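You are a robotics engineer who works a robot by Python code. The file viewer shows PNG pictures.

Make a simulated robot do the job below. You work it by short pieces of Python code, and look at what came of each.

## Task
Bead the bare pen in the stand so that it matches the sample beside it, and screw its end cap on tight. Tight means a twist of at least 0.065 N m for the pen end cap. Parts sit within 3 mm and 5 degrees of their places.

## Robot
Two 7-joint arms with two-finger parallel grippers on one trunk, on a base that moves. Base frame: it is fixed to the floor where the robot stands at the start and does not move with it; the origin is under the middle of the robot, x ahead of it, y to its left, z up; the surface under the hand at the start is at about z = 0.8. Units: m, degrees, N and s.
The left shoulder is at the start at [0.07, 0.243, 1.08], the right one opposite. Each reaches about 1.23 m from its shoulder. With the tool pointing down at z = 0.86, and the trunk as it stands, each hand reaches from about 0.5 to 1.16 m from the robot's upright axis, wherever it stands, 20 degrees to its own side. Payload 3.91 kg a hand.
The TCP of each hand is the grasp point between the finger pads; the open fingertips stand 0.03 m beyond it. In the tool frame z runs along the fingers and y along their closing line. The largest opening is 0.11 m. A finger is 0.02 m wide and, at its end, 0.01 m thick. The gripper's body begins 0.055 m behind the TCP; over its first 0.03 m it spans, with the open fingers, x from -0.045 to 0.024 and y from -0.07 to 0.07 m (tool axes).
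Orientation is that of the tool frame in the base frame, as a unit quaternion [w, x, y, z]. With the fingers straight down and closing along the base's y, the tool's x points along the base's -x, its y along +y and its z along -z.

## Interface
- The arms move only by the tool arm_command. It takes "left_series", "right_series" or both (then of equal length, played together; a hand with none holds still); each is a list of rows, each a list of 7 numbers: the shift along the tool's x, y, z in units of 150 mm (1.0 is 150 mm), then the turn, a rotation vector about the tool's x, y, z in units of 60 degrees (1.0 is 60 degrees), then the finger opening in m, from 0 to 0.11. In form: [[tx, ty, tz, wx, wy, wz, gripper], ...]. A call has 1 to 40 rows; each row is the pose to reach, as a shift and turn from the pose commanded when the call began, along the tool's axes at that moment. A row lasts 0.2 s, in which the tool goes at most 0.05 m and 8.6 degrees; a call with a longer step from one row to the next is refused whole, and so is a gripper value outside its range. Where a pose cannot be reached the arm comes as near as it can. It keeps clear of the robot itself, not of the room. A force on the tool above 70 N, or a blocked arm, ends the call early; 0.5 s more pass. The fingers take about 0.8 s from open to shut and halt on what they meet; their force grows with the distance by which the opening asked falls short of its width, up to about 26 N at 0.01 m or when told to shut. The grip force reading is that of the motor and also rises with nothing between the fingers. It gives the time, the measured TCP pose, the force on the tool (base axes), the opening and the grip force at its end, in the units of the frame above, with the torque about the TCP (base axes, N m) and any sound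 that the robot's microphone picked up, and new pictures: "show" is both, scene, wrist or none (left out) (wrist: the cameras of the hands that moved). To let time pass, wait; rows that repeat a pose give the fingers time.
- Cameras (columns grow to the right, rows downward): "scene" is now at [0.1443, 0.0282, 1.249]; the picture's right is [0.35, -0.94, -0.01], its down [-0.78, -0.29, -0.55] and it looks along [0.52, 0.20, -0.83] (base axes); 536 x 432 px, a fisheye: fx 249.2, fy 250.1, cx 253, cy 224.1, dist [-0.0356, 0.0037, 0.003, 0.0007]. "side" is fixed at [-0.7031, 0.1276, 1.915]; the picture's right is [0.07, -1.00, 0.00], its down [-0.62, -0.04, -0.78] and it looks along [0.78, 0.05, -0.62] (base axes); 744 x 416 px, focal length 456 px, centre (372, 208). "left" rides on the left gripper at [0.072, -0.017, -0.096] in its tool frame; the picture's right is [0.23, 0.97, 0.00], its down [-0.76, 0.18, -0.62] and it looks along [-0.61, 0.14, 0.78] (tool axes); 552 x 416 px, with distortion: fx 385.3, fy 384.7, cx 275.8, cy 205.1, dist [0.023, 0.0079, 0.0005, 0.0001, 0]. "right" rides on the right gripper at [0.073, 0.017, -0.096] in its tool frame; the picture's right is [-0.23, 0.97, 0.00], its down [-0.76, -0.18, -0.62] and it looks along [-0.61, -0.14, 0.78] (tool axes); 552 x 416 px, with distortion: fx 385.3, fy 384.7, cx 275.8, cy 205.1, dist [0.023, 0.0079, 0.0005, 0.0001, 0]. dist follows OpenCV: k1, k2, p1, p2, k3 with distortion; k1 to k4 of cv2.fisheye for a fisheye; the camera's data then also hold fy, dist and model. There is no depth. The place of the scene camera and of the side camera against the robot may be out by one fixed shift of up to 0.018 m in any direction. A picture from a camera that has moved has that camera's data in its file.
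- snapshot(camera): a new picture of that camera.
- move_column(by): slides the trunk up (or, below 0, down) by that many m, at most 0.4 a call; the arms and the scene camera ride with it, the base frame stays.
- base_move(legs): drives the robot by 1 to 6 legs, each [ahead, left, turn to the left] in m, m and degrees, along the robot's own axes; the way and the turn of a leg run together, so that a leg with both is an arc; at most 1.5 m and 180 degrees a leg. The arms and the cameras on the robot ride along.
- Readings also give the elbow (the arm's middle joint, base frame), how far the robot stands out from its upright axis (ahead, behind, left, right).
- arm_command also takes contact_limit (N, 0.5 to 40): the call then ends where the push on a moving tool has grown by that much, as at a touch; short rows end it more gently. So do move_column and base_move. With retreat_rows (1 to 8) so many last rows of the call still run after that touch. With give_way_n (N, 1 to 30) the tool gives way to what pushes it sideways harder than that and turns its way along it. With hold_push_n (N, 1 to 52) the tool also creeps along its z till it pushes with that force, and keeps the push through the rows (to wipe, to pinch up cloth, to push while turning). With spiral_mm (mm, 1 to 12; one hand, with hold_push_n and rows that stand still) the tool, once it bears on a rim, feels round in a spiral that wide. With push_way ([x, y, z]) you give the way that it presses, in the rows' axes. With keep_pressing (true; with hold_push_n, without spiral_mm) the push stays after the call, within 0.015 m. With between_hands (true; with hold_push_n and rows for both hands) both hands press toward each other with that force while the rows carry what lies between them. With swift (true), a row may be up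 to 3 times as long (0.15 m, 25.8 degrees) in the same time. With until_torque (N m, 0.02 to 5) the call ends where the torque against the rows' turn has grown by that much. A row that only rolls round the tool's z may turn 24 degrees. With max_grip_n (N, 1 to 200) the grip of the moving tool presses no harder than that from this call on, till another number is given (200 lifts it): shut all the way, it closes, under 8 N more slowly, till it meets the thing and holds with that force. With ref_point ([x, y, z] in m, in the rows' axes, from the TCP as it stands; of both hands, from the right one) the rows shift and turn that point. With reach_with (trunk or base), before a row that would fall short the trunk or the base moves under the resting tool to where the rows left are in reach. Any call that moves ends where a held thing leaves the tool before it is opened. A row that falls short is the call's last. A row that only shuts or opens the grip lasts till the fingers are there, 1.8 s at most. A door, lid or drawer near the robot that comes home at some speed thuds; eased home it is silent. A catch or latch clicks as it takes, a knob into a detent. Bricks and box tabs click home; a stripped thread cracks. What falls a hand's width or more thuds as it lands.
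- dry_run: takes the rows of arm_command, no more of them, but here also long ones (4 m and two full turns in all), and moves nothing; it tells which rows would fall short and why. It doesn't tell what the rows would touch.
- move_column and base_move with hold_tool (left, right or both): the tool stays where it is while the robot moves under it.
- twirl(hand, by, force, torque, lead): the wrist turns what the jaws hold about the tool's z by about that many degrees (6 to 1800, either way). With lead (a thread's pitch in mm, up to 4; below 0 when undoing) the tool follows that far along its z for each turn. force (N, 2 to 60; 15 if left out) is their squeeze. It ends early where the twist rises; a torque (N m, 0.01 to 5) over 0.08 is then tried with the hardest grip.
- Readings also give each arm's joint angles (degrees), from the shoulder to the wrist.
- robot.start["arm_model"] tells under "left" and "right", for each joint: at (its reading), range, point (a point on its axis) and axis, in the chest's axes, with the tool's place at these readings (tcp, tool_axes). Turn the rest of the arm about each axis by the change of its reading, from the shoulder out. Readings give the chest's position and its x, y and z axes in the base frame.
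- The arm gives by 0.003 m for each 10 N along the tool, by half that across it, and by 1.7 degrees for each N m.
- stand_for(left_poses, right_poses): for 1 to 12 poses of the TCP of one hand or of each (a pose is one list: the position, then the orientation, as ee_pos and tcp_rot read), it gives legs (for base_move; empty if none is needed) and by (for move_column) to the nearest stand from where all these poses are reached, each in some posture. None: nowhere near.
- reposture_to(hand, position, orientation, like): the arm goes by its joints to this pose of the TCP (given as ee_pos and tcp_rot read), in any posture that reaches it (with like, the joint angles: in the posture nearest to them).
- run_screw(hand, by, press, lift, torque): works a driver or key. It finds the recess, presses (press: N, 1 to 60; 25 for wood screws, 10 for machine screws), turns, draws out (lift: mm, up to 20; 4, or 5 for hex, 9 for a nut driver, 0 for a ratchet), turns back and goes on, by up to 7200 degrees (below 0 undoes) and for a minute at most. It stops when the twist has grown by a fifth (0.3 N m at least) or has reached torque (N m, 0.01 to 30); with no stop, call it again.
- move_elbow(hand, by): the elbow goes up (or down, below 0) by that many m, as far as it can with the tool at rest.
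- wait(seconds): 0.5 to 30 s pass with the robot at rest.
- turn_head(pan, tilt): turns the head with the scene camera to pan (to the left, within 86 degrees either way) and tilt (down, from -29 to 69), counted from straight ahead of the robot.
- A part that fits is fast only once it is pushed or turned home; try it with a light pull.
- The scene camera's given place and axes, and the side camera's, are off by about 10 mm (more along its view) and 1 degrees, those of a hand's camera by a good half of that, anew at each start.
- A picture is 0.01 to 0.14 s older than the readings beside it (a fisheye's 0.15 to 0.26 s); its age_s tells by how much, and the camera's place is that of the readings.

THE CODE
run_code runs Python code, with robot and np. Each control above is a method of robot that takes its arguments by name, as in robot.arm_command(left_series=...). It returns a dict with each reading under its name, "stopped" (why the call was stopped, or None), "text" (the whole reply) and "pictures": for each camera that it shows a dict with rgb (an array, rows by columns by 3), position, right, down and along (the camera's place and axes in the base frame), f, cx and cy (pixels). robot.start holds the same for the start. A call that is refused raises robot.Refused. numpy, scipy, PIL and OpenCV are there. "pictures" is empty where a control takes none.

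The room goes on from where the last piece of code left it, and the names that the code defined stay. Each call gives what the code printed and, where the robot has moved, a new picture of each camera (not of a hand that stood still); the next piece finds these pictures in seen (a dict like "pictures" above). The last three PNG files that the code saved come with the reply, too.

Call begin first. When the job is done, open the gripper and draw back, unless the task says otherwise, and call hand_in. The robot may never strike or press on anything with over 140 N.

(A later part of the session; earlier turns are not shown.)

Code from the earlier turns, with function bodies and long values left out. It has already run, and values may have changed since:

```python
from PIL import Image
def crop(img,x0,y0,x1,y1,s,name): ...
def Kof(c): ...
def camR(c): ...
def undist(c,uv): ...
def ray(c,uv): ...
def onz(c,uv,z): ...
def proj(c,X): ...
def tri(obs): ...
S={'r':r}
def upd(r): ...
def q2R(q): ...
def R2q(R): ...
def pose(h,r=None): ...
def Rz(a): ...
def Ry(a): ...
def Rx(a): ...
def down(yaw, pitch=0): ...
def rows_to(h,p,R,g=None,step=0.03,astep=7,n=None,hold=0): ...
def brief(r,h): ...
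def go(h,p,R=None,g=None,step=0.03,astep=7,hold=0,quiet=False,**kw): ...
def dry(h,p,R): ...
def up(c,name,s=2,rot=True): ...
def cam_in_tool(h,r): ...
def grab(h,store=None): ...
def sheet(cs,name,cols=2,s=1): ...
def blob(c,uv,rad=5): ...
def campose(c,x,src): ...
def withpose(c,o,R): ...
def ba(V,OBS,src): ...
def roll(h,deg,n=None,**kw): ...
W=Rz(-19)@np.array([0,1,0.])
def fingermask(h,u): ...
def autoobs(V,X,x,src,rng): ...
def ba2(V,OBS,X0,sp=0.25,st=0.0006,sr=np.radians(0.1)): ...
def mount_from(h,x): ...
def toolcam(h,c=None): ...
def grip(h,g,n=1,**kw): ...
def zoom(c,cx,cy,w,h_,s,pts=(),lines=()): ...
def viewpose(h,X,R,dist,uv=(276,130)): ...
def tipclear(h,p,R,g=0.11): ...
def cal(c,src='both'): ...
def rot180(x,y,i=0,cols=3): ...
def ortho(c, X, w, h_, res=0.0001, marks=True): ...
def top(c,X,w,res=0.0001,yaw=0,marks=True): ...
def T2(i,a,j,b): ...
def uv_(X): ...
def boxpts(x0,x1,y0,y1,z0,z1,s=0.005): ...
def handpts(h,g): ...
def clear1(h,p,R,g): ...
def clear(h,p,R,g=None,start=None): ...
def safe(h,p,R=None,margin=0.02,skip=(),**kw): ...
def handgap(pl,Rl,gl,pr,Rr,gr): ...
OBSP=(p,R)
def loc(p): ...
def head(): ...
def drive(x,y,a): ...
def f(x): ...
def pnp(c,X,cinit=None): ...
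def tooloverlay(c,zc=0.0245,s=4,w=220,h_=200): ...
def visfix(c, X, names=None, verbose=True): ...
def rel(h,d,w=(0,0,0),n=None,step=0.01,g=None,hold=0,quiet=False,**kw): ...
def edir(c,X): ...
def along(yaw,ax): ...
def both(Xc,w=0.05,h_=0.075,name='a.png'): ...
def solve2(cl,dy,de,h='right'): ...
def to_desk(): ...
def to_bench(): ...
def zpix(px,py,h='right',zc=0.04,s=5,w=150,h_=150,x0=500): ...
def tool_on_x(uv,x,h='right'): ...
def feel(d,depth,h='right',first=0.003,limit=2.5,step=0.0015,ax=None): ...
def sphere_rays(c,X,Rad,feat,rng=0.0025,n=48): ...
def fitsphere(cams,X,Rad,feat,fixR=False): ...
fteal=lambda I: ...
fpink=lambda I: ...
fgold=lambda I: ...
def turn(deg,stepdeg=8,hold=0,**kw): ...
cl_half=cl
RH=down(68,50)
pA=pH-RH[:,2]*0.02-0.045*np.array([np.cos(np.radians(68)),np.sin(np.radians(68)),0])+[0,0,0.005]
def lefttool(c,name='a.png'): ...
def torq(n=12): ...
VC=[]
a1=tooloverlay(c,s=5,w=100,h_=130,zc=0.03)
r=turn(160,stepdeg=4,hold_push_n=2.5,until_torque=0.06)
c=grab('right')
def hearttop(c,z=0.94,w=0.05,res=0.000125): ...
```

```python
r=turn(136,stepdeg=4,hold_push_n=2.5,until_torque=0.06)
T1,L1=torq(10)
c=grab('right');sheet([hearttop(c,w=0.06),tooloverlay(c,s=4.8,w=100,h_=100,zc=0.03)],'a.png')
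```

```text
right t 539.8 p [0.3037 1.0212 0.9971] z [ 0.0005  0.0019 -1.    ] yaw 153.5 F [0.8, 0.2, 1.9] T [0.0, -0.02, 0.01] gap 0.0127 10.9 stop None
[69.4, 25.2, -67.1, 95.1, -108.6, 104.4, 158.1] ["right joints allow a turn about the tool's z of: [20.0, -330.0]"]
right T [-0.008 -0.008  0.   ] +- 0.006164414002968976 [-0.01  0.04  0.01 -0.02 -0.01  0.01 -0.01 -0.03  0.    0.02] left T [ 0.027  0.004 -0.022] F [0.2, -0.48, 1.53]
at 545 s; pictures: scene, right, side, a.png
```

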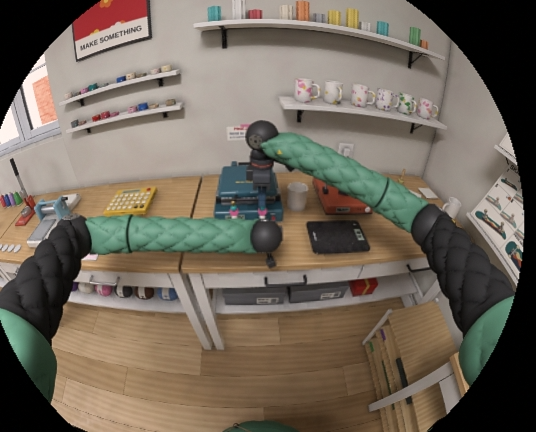

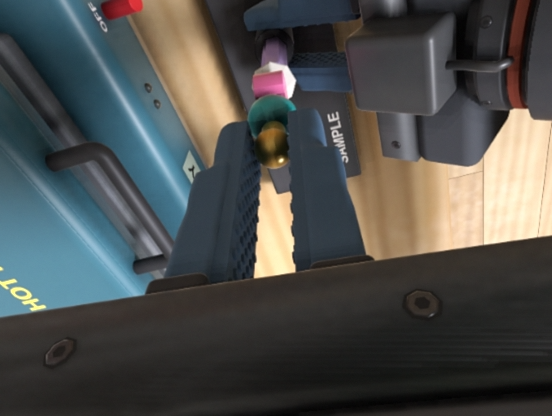

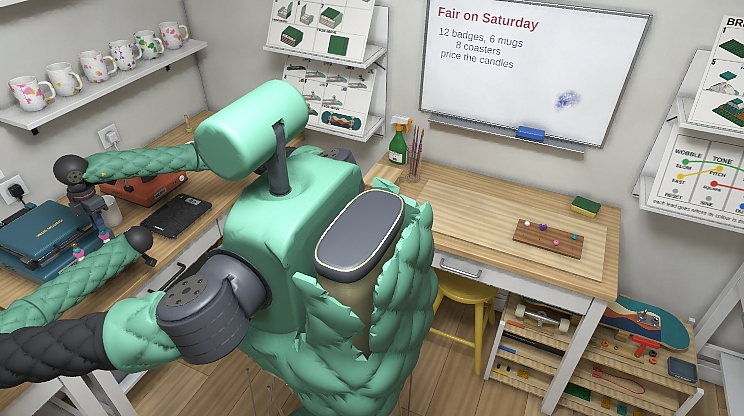

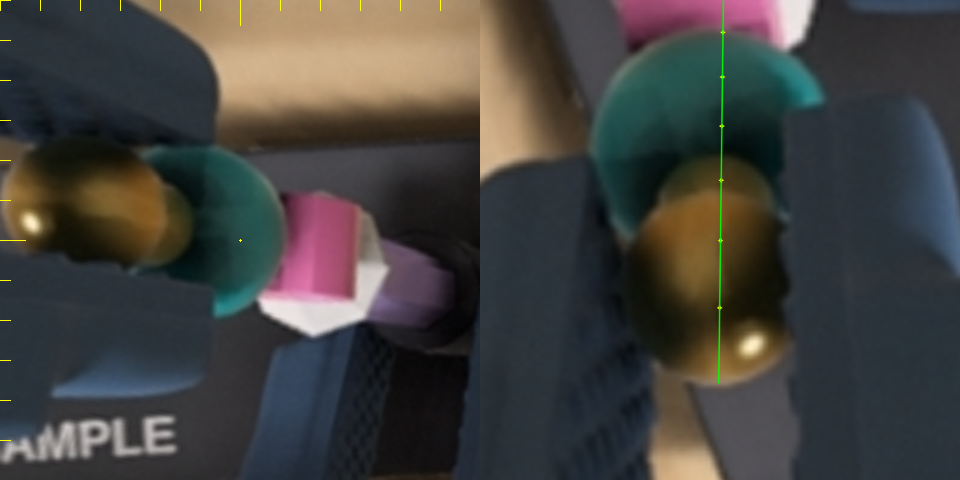

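```python
c0=c;l0=grab('left')
r=rel('right',[0,0,0.0045],step=0.001,contact_limit=4)
r=upd(robot.wait(seconds=1.5));print(r['right_mean force'])
c1=grab('right');l1=grab('left')
sheet([tooloverlay(x,s=4,w=120,h_=170,zc=0.05) for x in(c0,c1)],'a.png')
sheet([zoom(x,280,240,120,150,4) for x in(l0,l1)],'b.png')
```

```text
right t 547.3 p [0.3041 1.0213 1.0017] z [ 0.0019 -0.0005 -1.    ] yaw 153.5 F [0.1, -0.4, -0.7] T [-0.01, -0.03, 0.01] gap 0.0127 11.0 stop None
[-0.03, 0.25, -0.9]
at 550 s; pictures: scene, right, side, a.png, b.png
```

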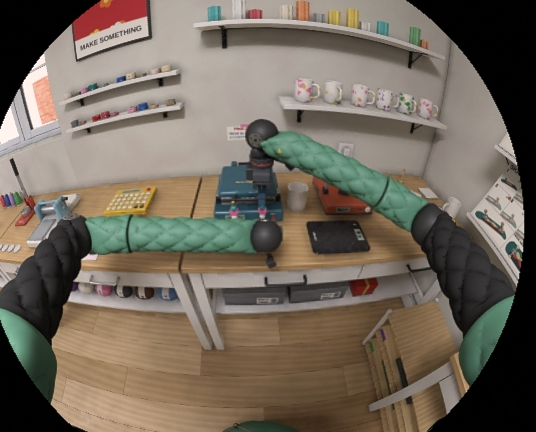

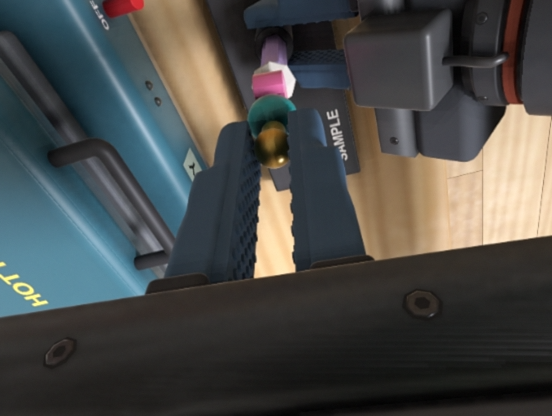

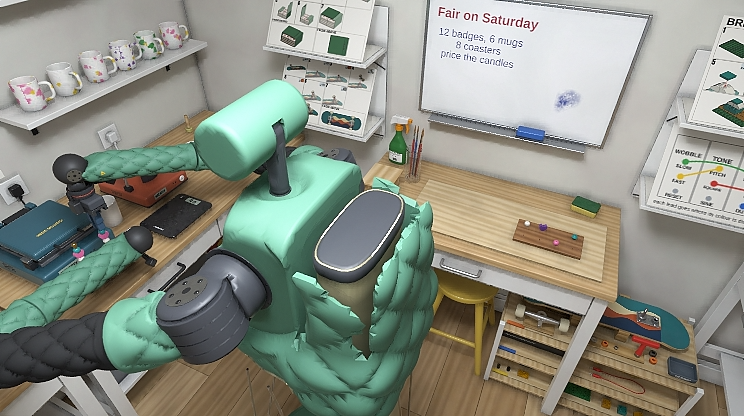

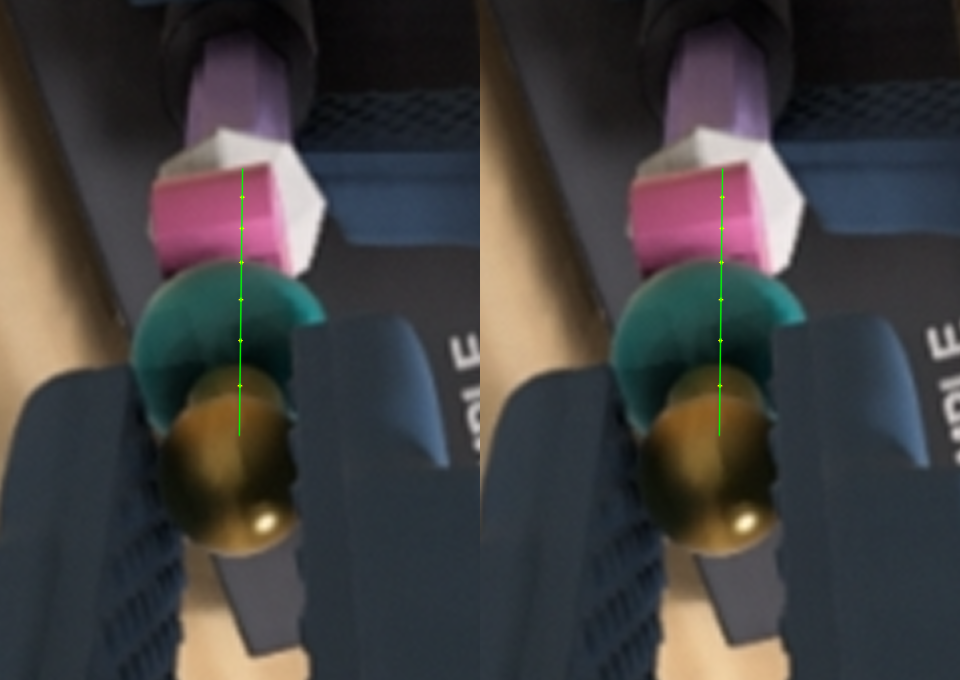

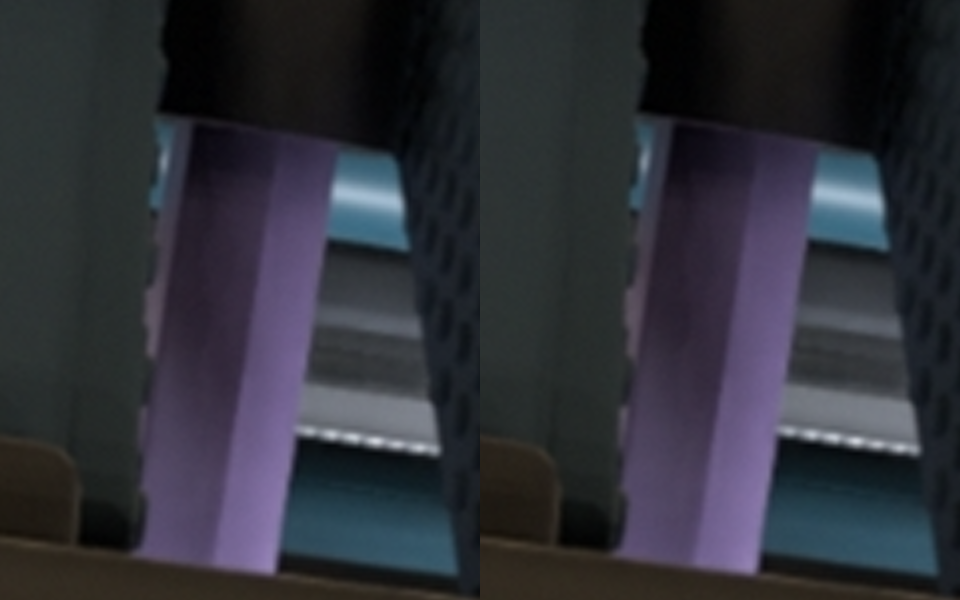

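```python
r=rel('right',[0,0,-0.0042],step=0.001,contact_limit=4)
r=grip('right',0.032,2);brief(r,'right')
r=turn(-290,stepdeg=12);c=grab('right');a0=tooloverlay(c,s=5,w=100,h_=130,zc=0.03)
Image.fromarray(a0).save('a.png')
```

```text
right t 551.1 p [0.3029 1.0216 0.999 ] z [ 0.0019 -0.0005 -1.    ] yaw 153.5 F [0.7, 0.0, -0.1] T [-0.06, 0.01, 0.01] gap 0.0127 10.9 stop None
right t 551.9 p [0.3033 1.0206 0.9972] z [ 0.0019 -0.0005 -1.    ] yaw 153.5 F [0.2, 0.8, 0.2] T [-0.02, 0.01, -0.03] gap 0.032 0.1 stop None
right t 557.5 p [0.3033 1.02   0.9961] z [ 0.003   0.0027 -1.    ] yaw 83.5 F [0.9, -0.4, -0.6] T [-0.02, 0.01, 0.03] gap 0.032 0.0 stop None
[82.9, 28.2, -85.8, 95.3, -97.0, 91.2, -128.7] ["right joints allow a turn about the tool's z of: [310.0, -40.0]"]
at 558 s; pictures: scene, right, side, a.png
```

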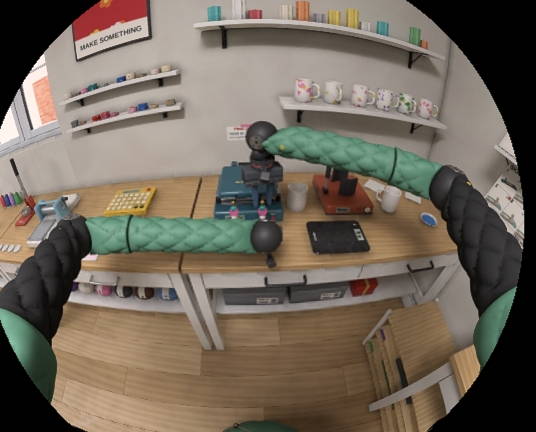

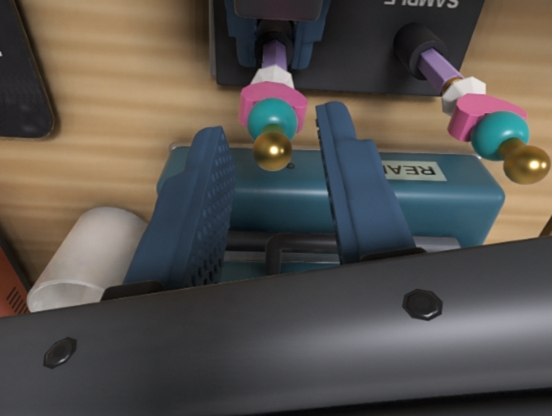

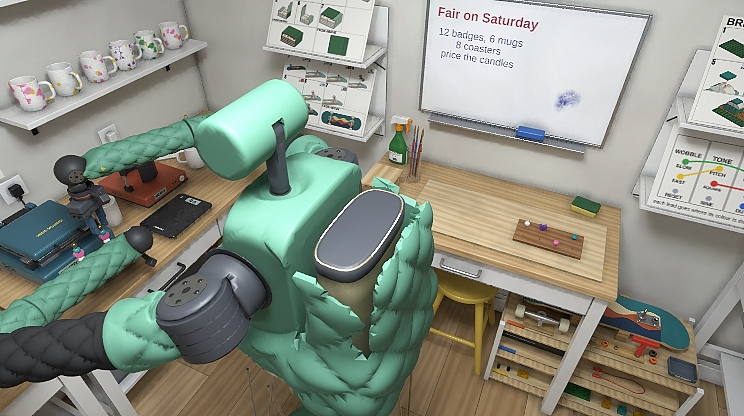

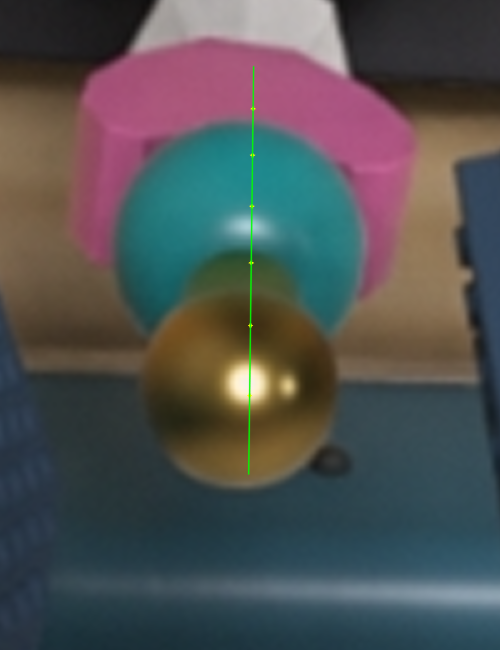

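```python
r=rel('right',pose('right')[1]@np.array([-0.0004,-0.0003,-0.0012]),hold=1)
r=grip('right',0.0,1,max_grip_n=12);brief(r,'right')
r=turn(160,stepdeg=4,hold_push_n=2.5,until_torque=0.06)
T1,L1=torq(10)
c=grab('right');sheet([hearttop(c,w=0.06),tooloverlay(c,s=4.8,w=100,h_=100,zc=0.03)],'a.png')
```

```text
right t 558.4 p [0.3033 1.0194 0.9969] z [ 0.003   0.0027 -1.    ] yaw 83.5 F [-0.1, -1.0, 0.1] T [0.01, -0.04, 0.0] gap 0.032 0.0 stop None
right t 560.0 p [0.3044 1.0216 0.9982] z [-0.0015 -0.0013 -1.    ] yaw 83.7 F [-0.6, 0.0, 0.5] T [0.0, 0.03, -0.02] gap 0.0127 11.1 stop None
right t 568.4 p [0.3045 1.022  0.9968] z [ 0.004   0.0019 -1.    ] yaw -76.5 F [-0.1, -0.3, 1.8] T [0.01, 0.01, 0.01] gap 0.0131 11.8 stop None
[77.4, 27.5, -78.3, 95.1, -101.5, 96.5, 30.3] ["right joints allow a turn about the tool's z of: [150.0, -200.0]"]
right T [0.003 0.008 0.006] +- 0.005692099788303082 [ 0.    0.    0.02  0.01  0.04  0.01  0.   -0.01 -0.03  0.02] left T [ 0.046 -0.007 -0.004] F [0.24, 0.35, 1.65]
at 574 s; pictures: scene, right, side, a.png
```

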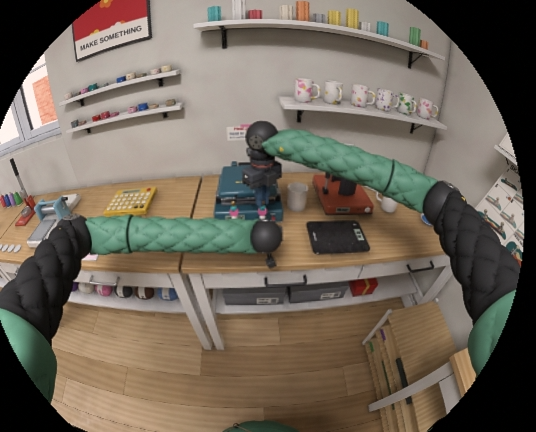

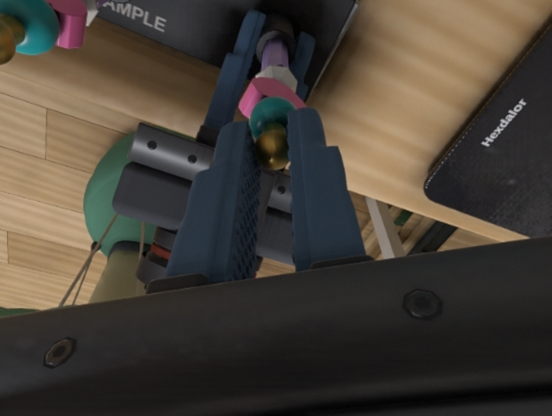

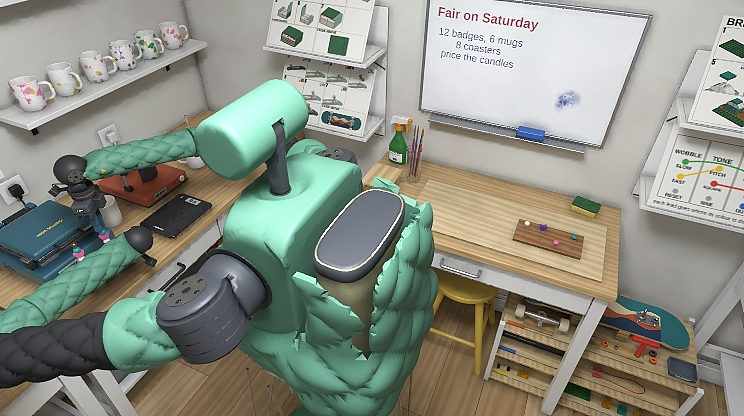

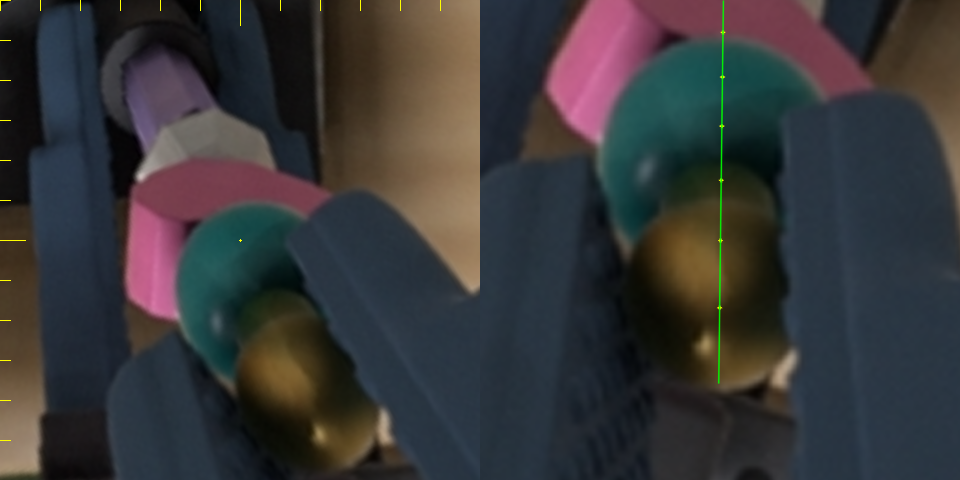

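```python
r=turn(24,stepdeg=1.5,until_torque=0.025)
print(r['text'])
```

```text
right t 577.4 p [0.304  1.0216 0.9967] z [ 0.0046  0.0038 -1.    ] yaw -100.3 F [1.7, -0.2, 2.3] T [0.03, -0.03, 0.01] gap 0.0131 11.6 stop None
[76.3, 27.3, -76.8, 95.2, -102.4, 97.5, 54.0] ["right joints allow a turn about the tool's z of: [120.0, -220.0]"]
clock: 577.4
left_ee_pos: [0.2992, 1.0068, 0.8604]
left_tcp_rot: [0.353, -0.506, 0.75, 0.238]
left_ft_force: [-0.1, 0.0, 2.3]
left_ft_torque: [0.01, 0.0, -0.05]
left_finger_gap: 0.0212
left_finger_force: 24.7
left_joint angles: [71.3, 27.6, -96.7, 107.9, -162.4, 78.6, -87.3]
left_elbow: [-0.2475, 0.9524, 1.0844]
right_ee_pos: [0.304, 1.0216, 0.9967]
right_tcp_rot: [0.0, 0.768, 0.641, 0.003]
right_ft_force: [1.7, -0.2, 2.3]
right_ft_torque: [0.03, -0.03, 0.01]
right_finger_gap: 0.0131
right_finger_force: 11.6
right_joint angles: [76.3, 27.3, -76.8, 95.2, -102.4, 97.5, 54.0]
right_elbow: [0.6152, 0.6232, 1.1322]
right joints allow a turn about the tool's z of: [120.0, -220.0]
trunk travel left (down, up): [-0.689, 0.251]
robot x, y, heading: [-0.022, 0.2808, 68.2]
stands out: [0.906, 0.27, 0.538, 0.546]
chest position: [-0.0125, 0.2943, 1.2437]
chest axes: [[0.3735, 0.9275, -0.0106], [-0.9276, 0.3736, 0.0002], [0.0042, 0.0098, 0.9999]]
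head pan, tilt: [-0.1, 39.9]
at 577 s; pictures: scene, right, side
```

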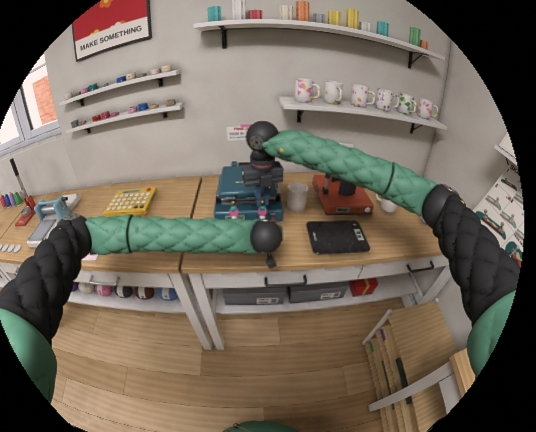

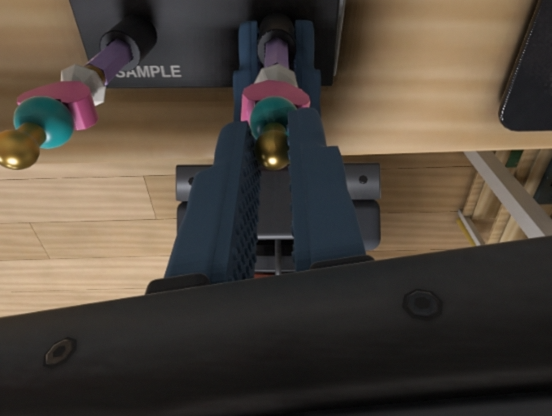

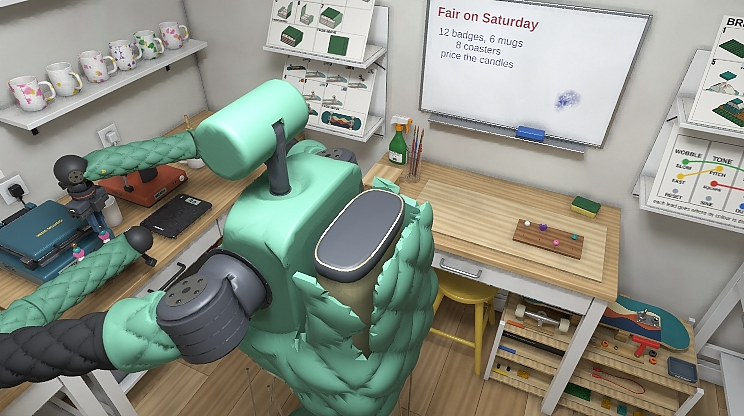

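```python
r=grip('right',0.0,2,max_grip_n=20);brief(r,'right')
r=turn(105,stepdeg=3,hold_push_n=2.5,until_torque=0.06)
T1,L1=torq(10)
c=grab('right');sheet([hearttop(c,w=0.06),tooloverlay(c,s=4.8,w=100,h_=100,zc=0.03)],'a.png')
```

```text
right t 577.9 p [0.3041 1.0217 0.9967] z [ 0.0046  0.0038 -1.    ] yaw -100.3 F [-0.6, -0.3, 1.0] T [0.01, -0.01, 0.03] gap 0.0123 26.4 stop None
right t 585.3 p [0.3045 1.0219 0.9965] z [ 0.0009  0.0039 -1.    ] yaw 154.8 F [0.5, -0.2, 0.8] T [0.03, 0.04, 0.01] gap 0.0123 25.9 stop None
[70.5, 25.7, -68.8, 95.1, -107.5, 103.0, 157.3] ["right joints allow a turn about the tool's z of: [20.0, -330.0]"]
right T [-0.003 -0.011  0.023] +- 0.005300943312279429 [ 0.02  0.04  0.03  0.04  0.03 -0.01  0.04  0.03  0.    0.01] left T [ 0.055 -0.01  -0.011] F [0.23, -0.12, 1.52]
at 591 s; pictures: scene, right, side, a.png
```

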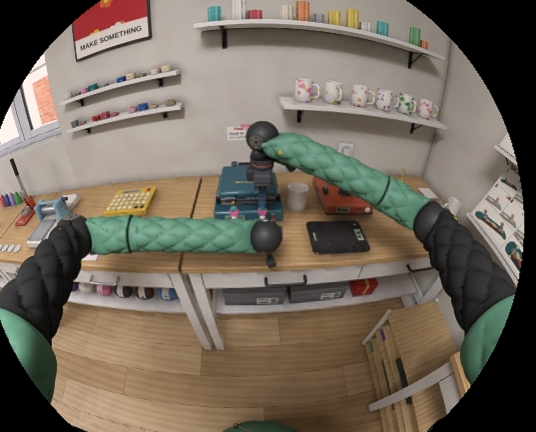

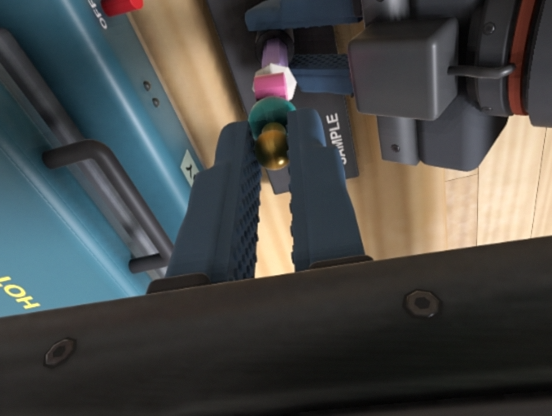

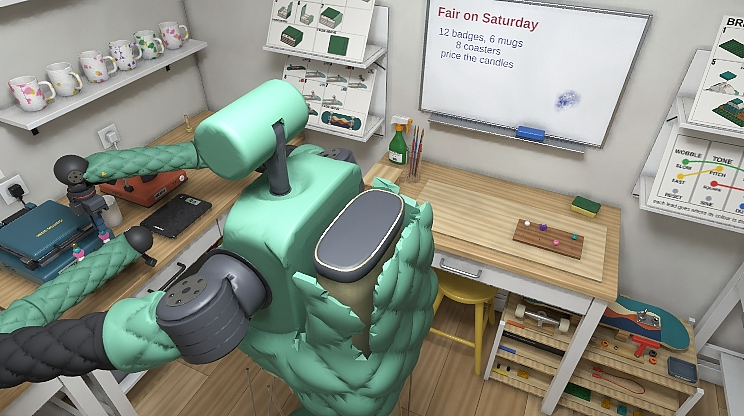

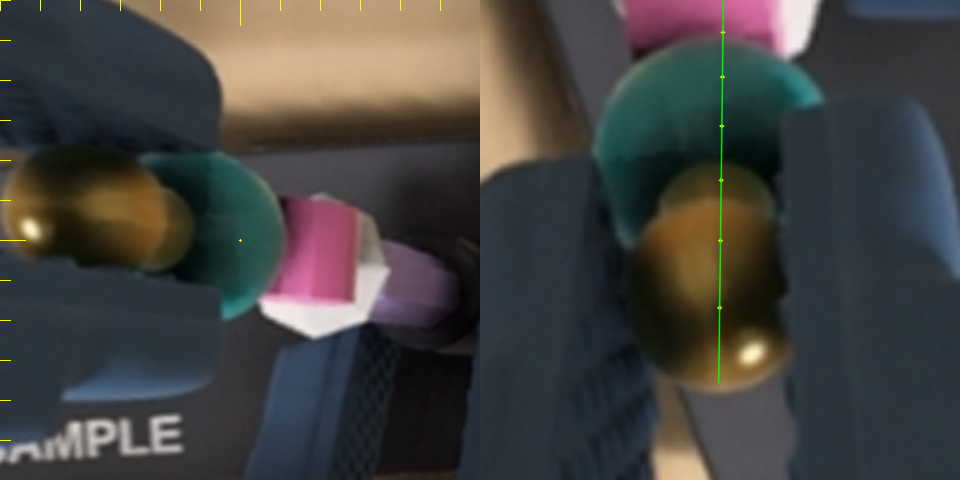

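```python
r=grip('right',0.032,2);brief(r,'right')
r=turn(-290,stepdeg=12);c=grab('right');a0=tooloverlay(c,s=5,w=100,h_=130,zc=0.03)
Image.fromarray(a0).save('a.png')
```

```text
right t 591.6 p [0.3042 1.0214 0.9961] z [ 0.0009  0.0039 -1.    ] yaw 154.3 F [0.1, -0.3, 0.1] T [-0.02, 0.02, 0.01] gap 0.0325 0.1 stop None
right t 597.2 p [0.3042 1.0211 0.9963] z [ 0.003   0.0027 -1.    ] yaw 84.5 F [0.2, 0.8, -0.5] T [-0.01, 0.02, 0.03] gap 0.0325 0.1 stop None
[82.7, 28.2, -85.5, 95.2, -97.2, 91.4, -129.8] ["right joints allow a turn about the tool's z of: [310.0, -40.0]"]
at 598 s; pictures: scene, right, side, a.png
```

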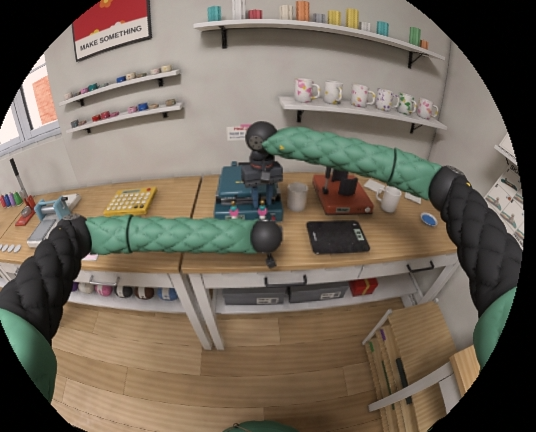

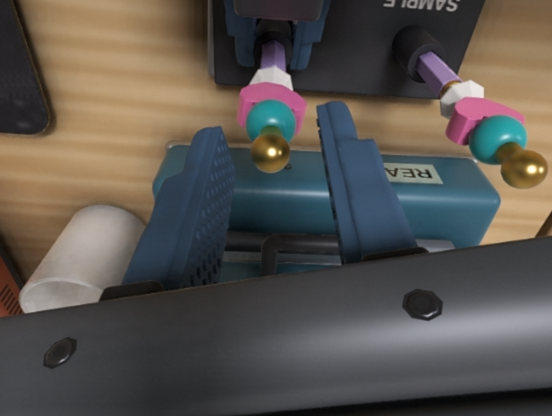

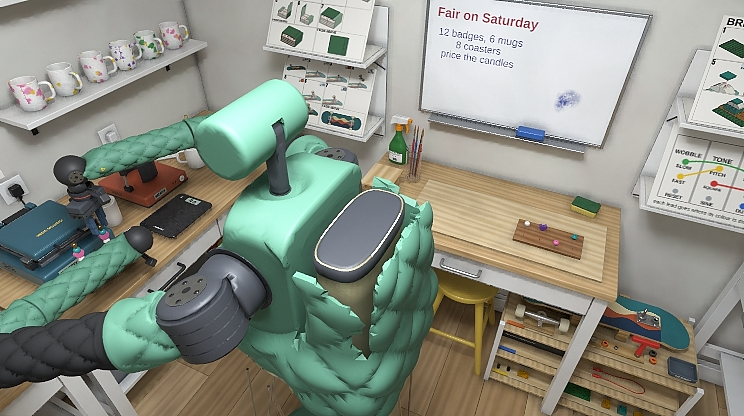

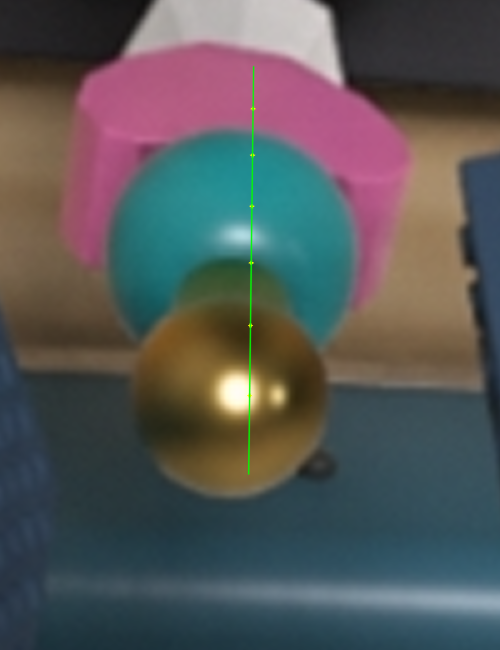

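```python
r=rel('right',pose('right')[1]@np.array([-0.0007,-0.0005,-0.0013]),hold=1)
r=grip('right',0.0,1,max_grip_n=16);brief(r,'right')
c=grab('right');a0=tooloverlay(c,s=4.8,w=100,h_=100,zc=0.03)
r=turn(120,stepdeg=3,hold_push_n=2.5,until_torque=0.06)
T1,L1=torq(10)
c=grab('right');sheet([a0,hearttop(c,w=0.06),tooloverlay(c,s=4.8,w=100,h_=100,zc=0.03)],'a.png',cols=3)
```

```text
right t 598.2 p [0.3036 1.0222 0.9968] z [ 0.003   0.0027 -1.    ] yaw 84.6 F [-0.1, 0.0, 0.7] T [0.02, 0.06, -0.02] gap 0.0325 0.2 stop None
right t 599.6 p [0.304  1.0214 0.9983] z [ 0.  0. -1.] yaw 84.6 F [0.5, -0.1, 0.9] T [0.0, 0.04, -0.02] gap 0.0128 13.7 stop None
right t 608.5 p [0.3042 1.0215 0.9979] z [ 0.0006  0.0019 -1.    ] yaw -35.3 F [-0.1, 0.2, 1.9] T [0.01, 0.04, -0.01] gap 0.0129 14.0 stop None
[78.7, 27.8, -80.0, 95.0, -100.3, 95.1, -10.7] ["right joints allow a turn about the tool's z of: [190.0, -160.0]"]
right T [-0.012 -0.007  0.003] +- 0.007078135347674556 [ 0.    0.01  0.03  0.02 -0.01  0.03  0.01  0.01 -0.04 -0.03] left T [ 0.056 -0.005 -0.012] F [-0.22, -0.24, 1.67]
at 614 s; pictures: scene, right, side, a.png
```

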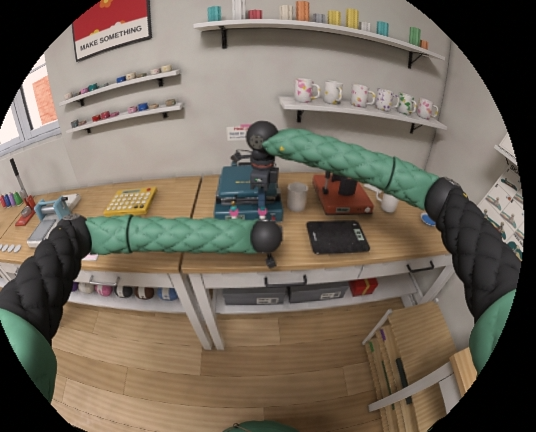

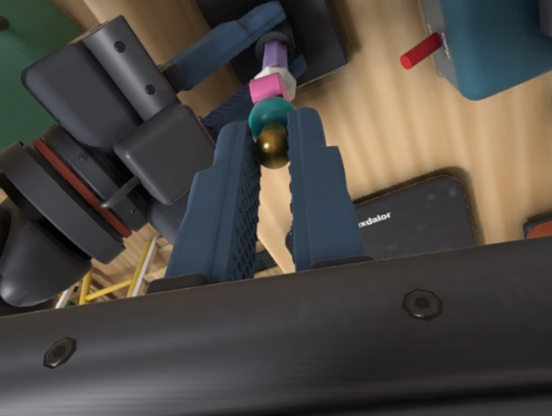

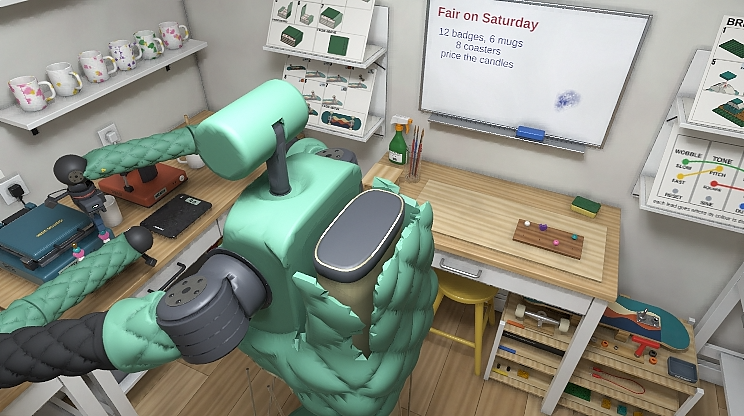

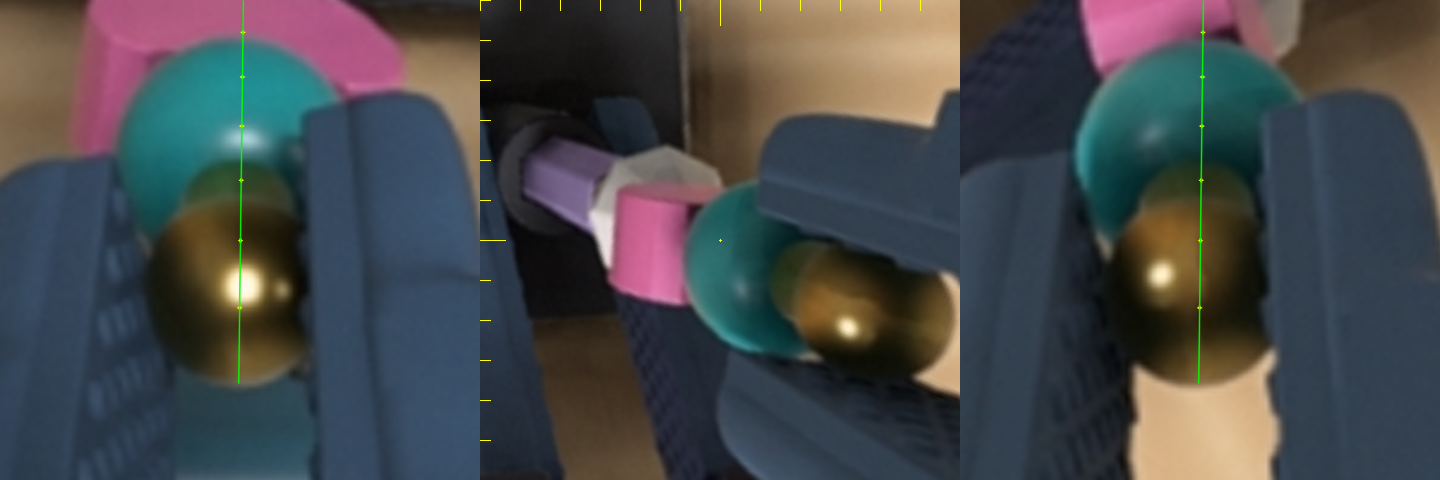

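```python
l2=grab('left')
r=turn(80,stepdeg=3,hold_push_n=2.5,until_torque=0.06)
l3=grab('left')
if r['stopped'] is None: r=turn(85,stepdeg=3,hold_push_n=2.5,until_torque=0.06)
l4=grab('left')
T1,L1=torq(10)
c=grab('right');sheet([hearttop(c,w=0.06),tooloverlay(c,s=4.8,w=100,h_=100,zc=0.03)],'a.png',cols=2)
sheet([zoom(x,280,240,80,150,4) for x in(l0,l2,l3,l4)],'b.png',cols=4)
```

```text
right t 620.4 p [0.3039 1.0221 0.9965] z [-0.0011  0.0017 -1.    ] yaw -115.5 F [-0.4, 0.0, 3.0] T [-0.06, 0.01, -0.01] gap 0.0129 13.8 stop None
[75.1, 27.1, -75.2, 95.0, -103.1, 98.4, 68.7] ["right joints allow a turn about the tool's z of: [110.0, -240.0]"]
right t 627.0 p [0.3042 1.0226 0.9962] z [ 0.0039 -0.0007 -1.    ] yaw 159.6 F [-0.1, 0.0, 1.2] T [0.03, 0.02, 0.0] gap 0.0129 14.4 stop None
[70.4, 25.6, -68.7, 94.9, -107.7, 103.3, 152.3] ["right joints allow a turn about the tool's z of: [20.0, -320.0]"]
right T [ 0.014 -0.004  0.001] +- 0.0069928534948188355 [ 0.   -0.04  0.01 -0.02  0.01  0.    0.01 -0.01  0.    0.05] left T [ 0.05   0.001 -0.   ] F [0.45, 0.22, 1.68]
at 633 s; pictures: scene, right, side, a.png, b.png
```

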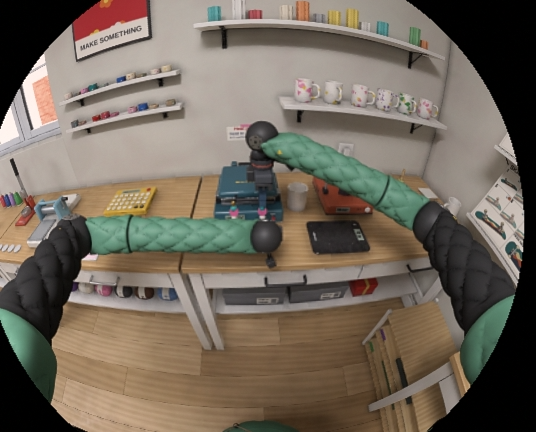

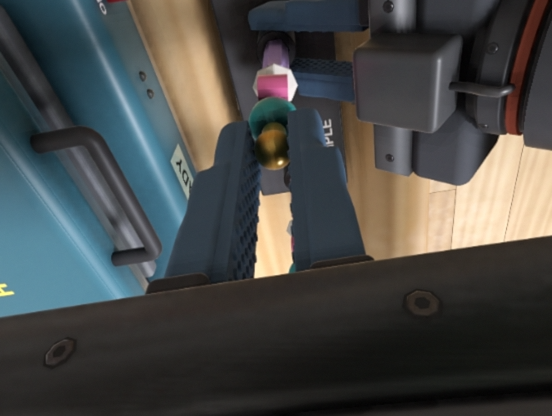

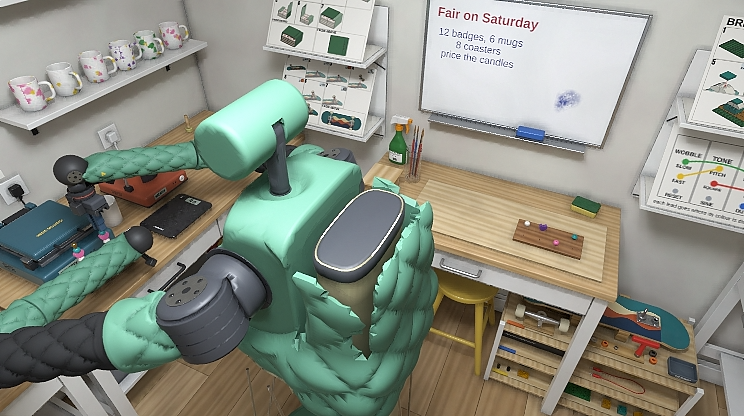

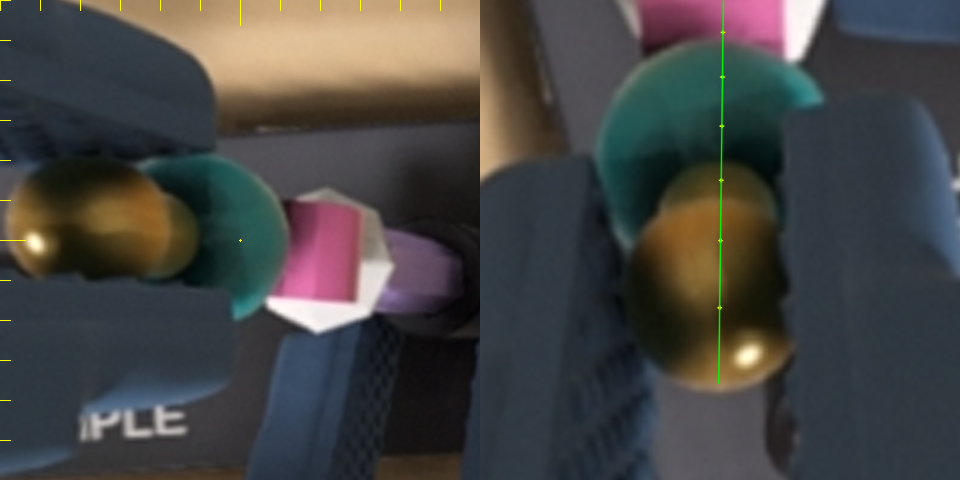

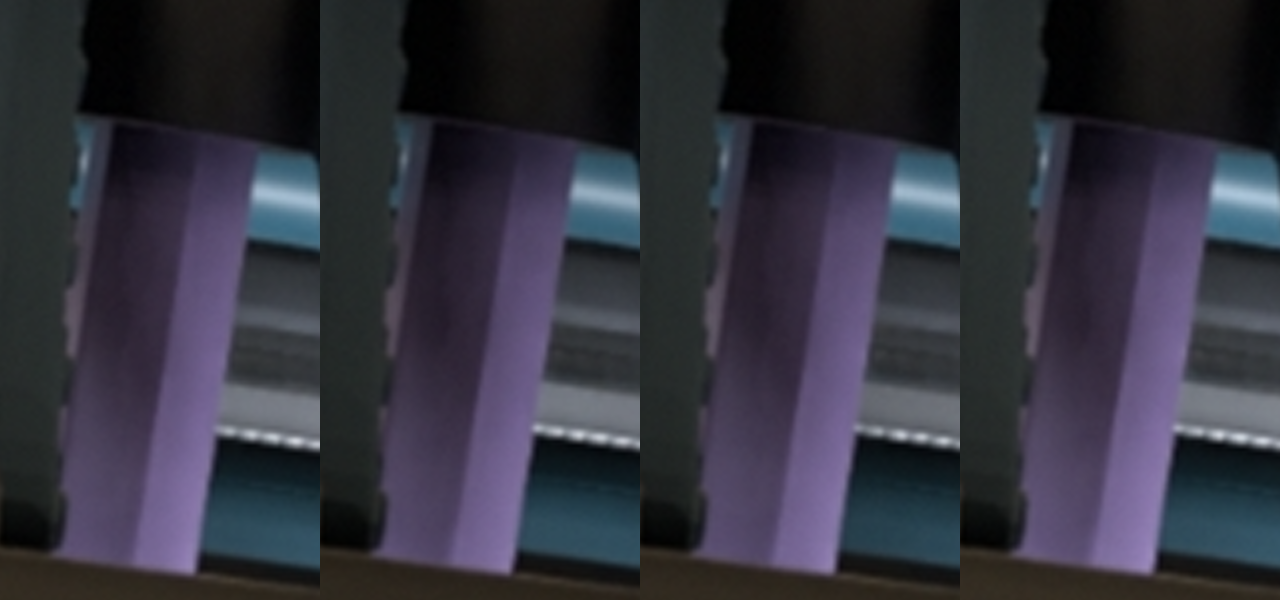

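```python
STD=set(robot.start.keys())|{'left_mean force','right_mean force',"right joints allow a turn about the tool's z of","left joints allow a turn about the tool's z of"}
def upd(r):
    S['r']=r
    ex={k:r[k] for k in r if k not in STD}
    if ex: print('EXTRA',ex)
    return r
r=grip('right',0.032,2);brief(r,'right')
r=turn(-290,stepdeg=12);c=grab('right');a0=tooloverlay(c,s=5,w=100,h_=130,zc=0.03)
Image.fromarray(np.hstack([a0,zoom(c,400,140,260,130,5)])).save('a.png')
```

```text
right t 633.9 p [0.3031 1.0216 0.9956] z [ 0.0039 -0.0007 -1.    ] yaw 159.7 F [-0.1, 0.1, 0.2] T [0.0, 0.0, 0.0] gap 0.0317 0.1 stop None
right t 639.4 p [0.3034 1.0214 0.996 ] z [ 0.0056 -0.0028 -1.    ] yaw 89.7 F [0.5, -0.4, -0.5] T [-0.02, -0.03, 0.0] gap 0.0317 0.1 stop None
[82.6, 28.0, -85.5, 95.0, -97.1, 91.6, -135.1] ["right joints allow a turn about the tool's z of: [310.0, -30.0]"]
at 640 s; pictures: scene, right, side, a.png
```

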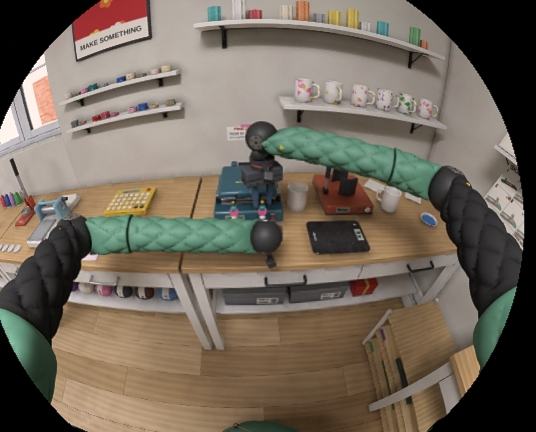

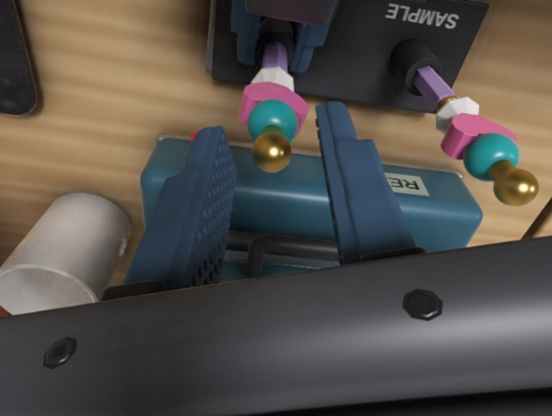

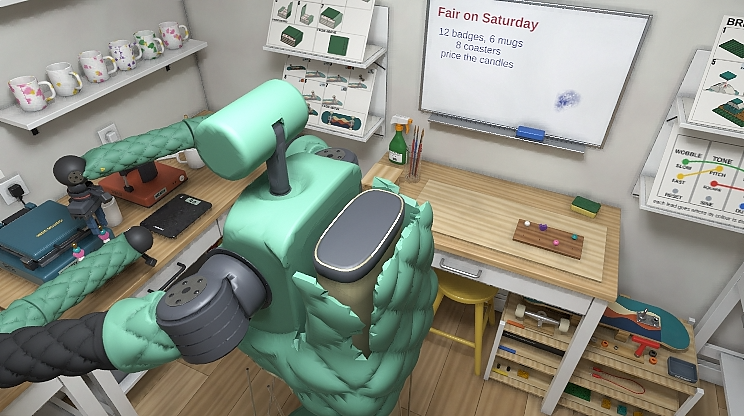

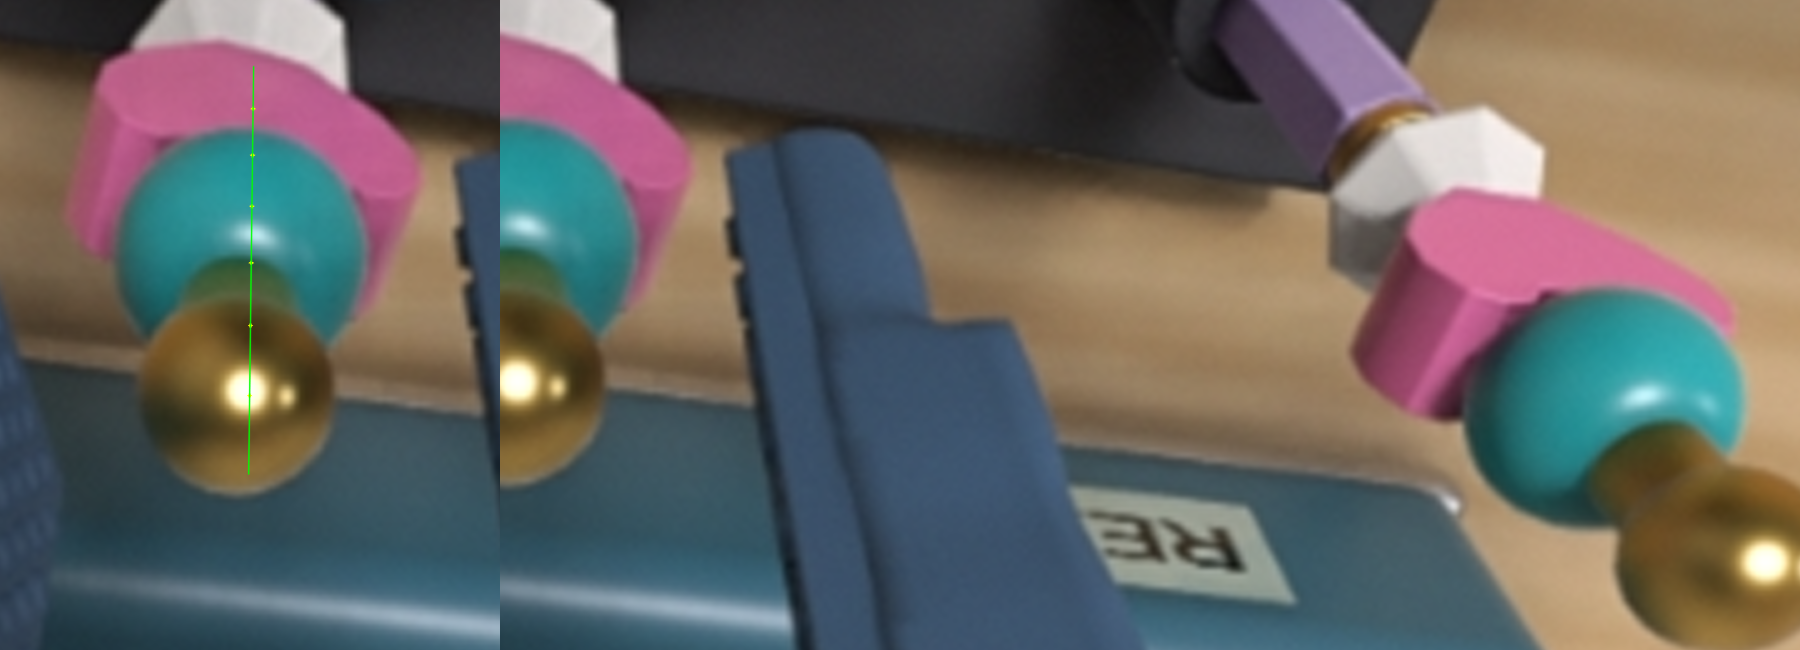

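```python
r=rel('right',[0,0,0.035],step=0.007,contact_limit=4)
def left_off():
    r=grip('left',0.046,3);brief(r,'left')
    r=rel('left',pA-pose('left')[0],step=0.008,contact_limit=4)
    r=safe('left',pA+[0,0,0.03]-0.02*W,RH,margin=0.02,step=0.02,quiet=True)
    r=safe('left',OBSP[0],OBSP[1],margin=0.03,step=0.02,g=0.11)
left_off()
cl=cal(grab('left'))
sheet([ortho(cl_half,[0.308,1.0215,0.96],0.04,0.06,0.00008),ortho(cl,[0.304,1.0215,0.96],0.04,0.06,0.00008),ortho(cl,[0.2215,1.06,0.96],0.04,0.06,0.00008)],'a.png',cols=3)
```

```text
right t 641.6 p [0.304  1.0227 1.0295] z [ 0.0056 -0.0029 -1.    ] yaw 89.5 F [0.5, -0.1, -0.2] T [0.03, 0.01, -0.01] gap 0.0317 0.0 stop None
left t 643.0 p [0.2993 1.0067 0.8599] z [ 0.2866  0.7139 -0.6389] yaw 68.1 F [0.0, -0.6, -0.2] T [0.0, 0.01, 0.01] gap 0.0459 0.0 stop None
left t 646.0 p [0.2755 0.9524 0.8816] z [ 0.2866  0.7139 -0.6389] yaw 68.1 F [-0.7, 0.2, 0.0] T [0.01, 0.0, -0.04] gap 0.0459 0.0 stop None
left t 648.5 p [0.2544 0.9066 0.995 ] z [ 0.3876  0.7211 -0.5743] yaw 61.6 F [-0.1, 0.8, -0.6] T [-0.01, 0.03, 0.01] gap 0.11 0.0 stop None
at 649 s; pictures: scene, right, left, side, a.png
```

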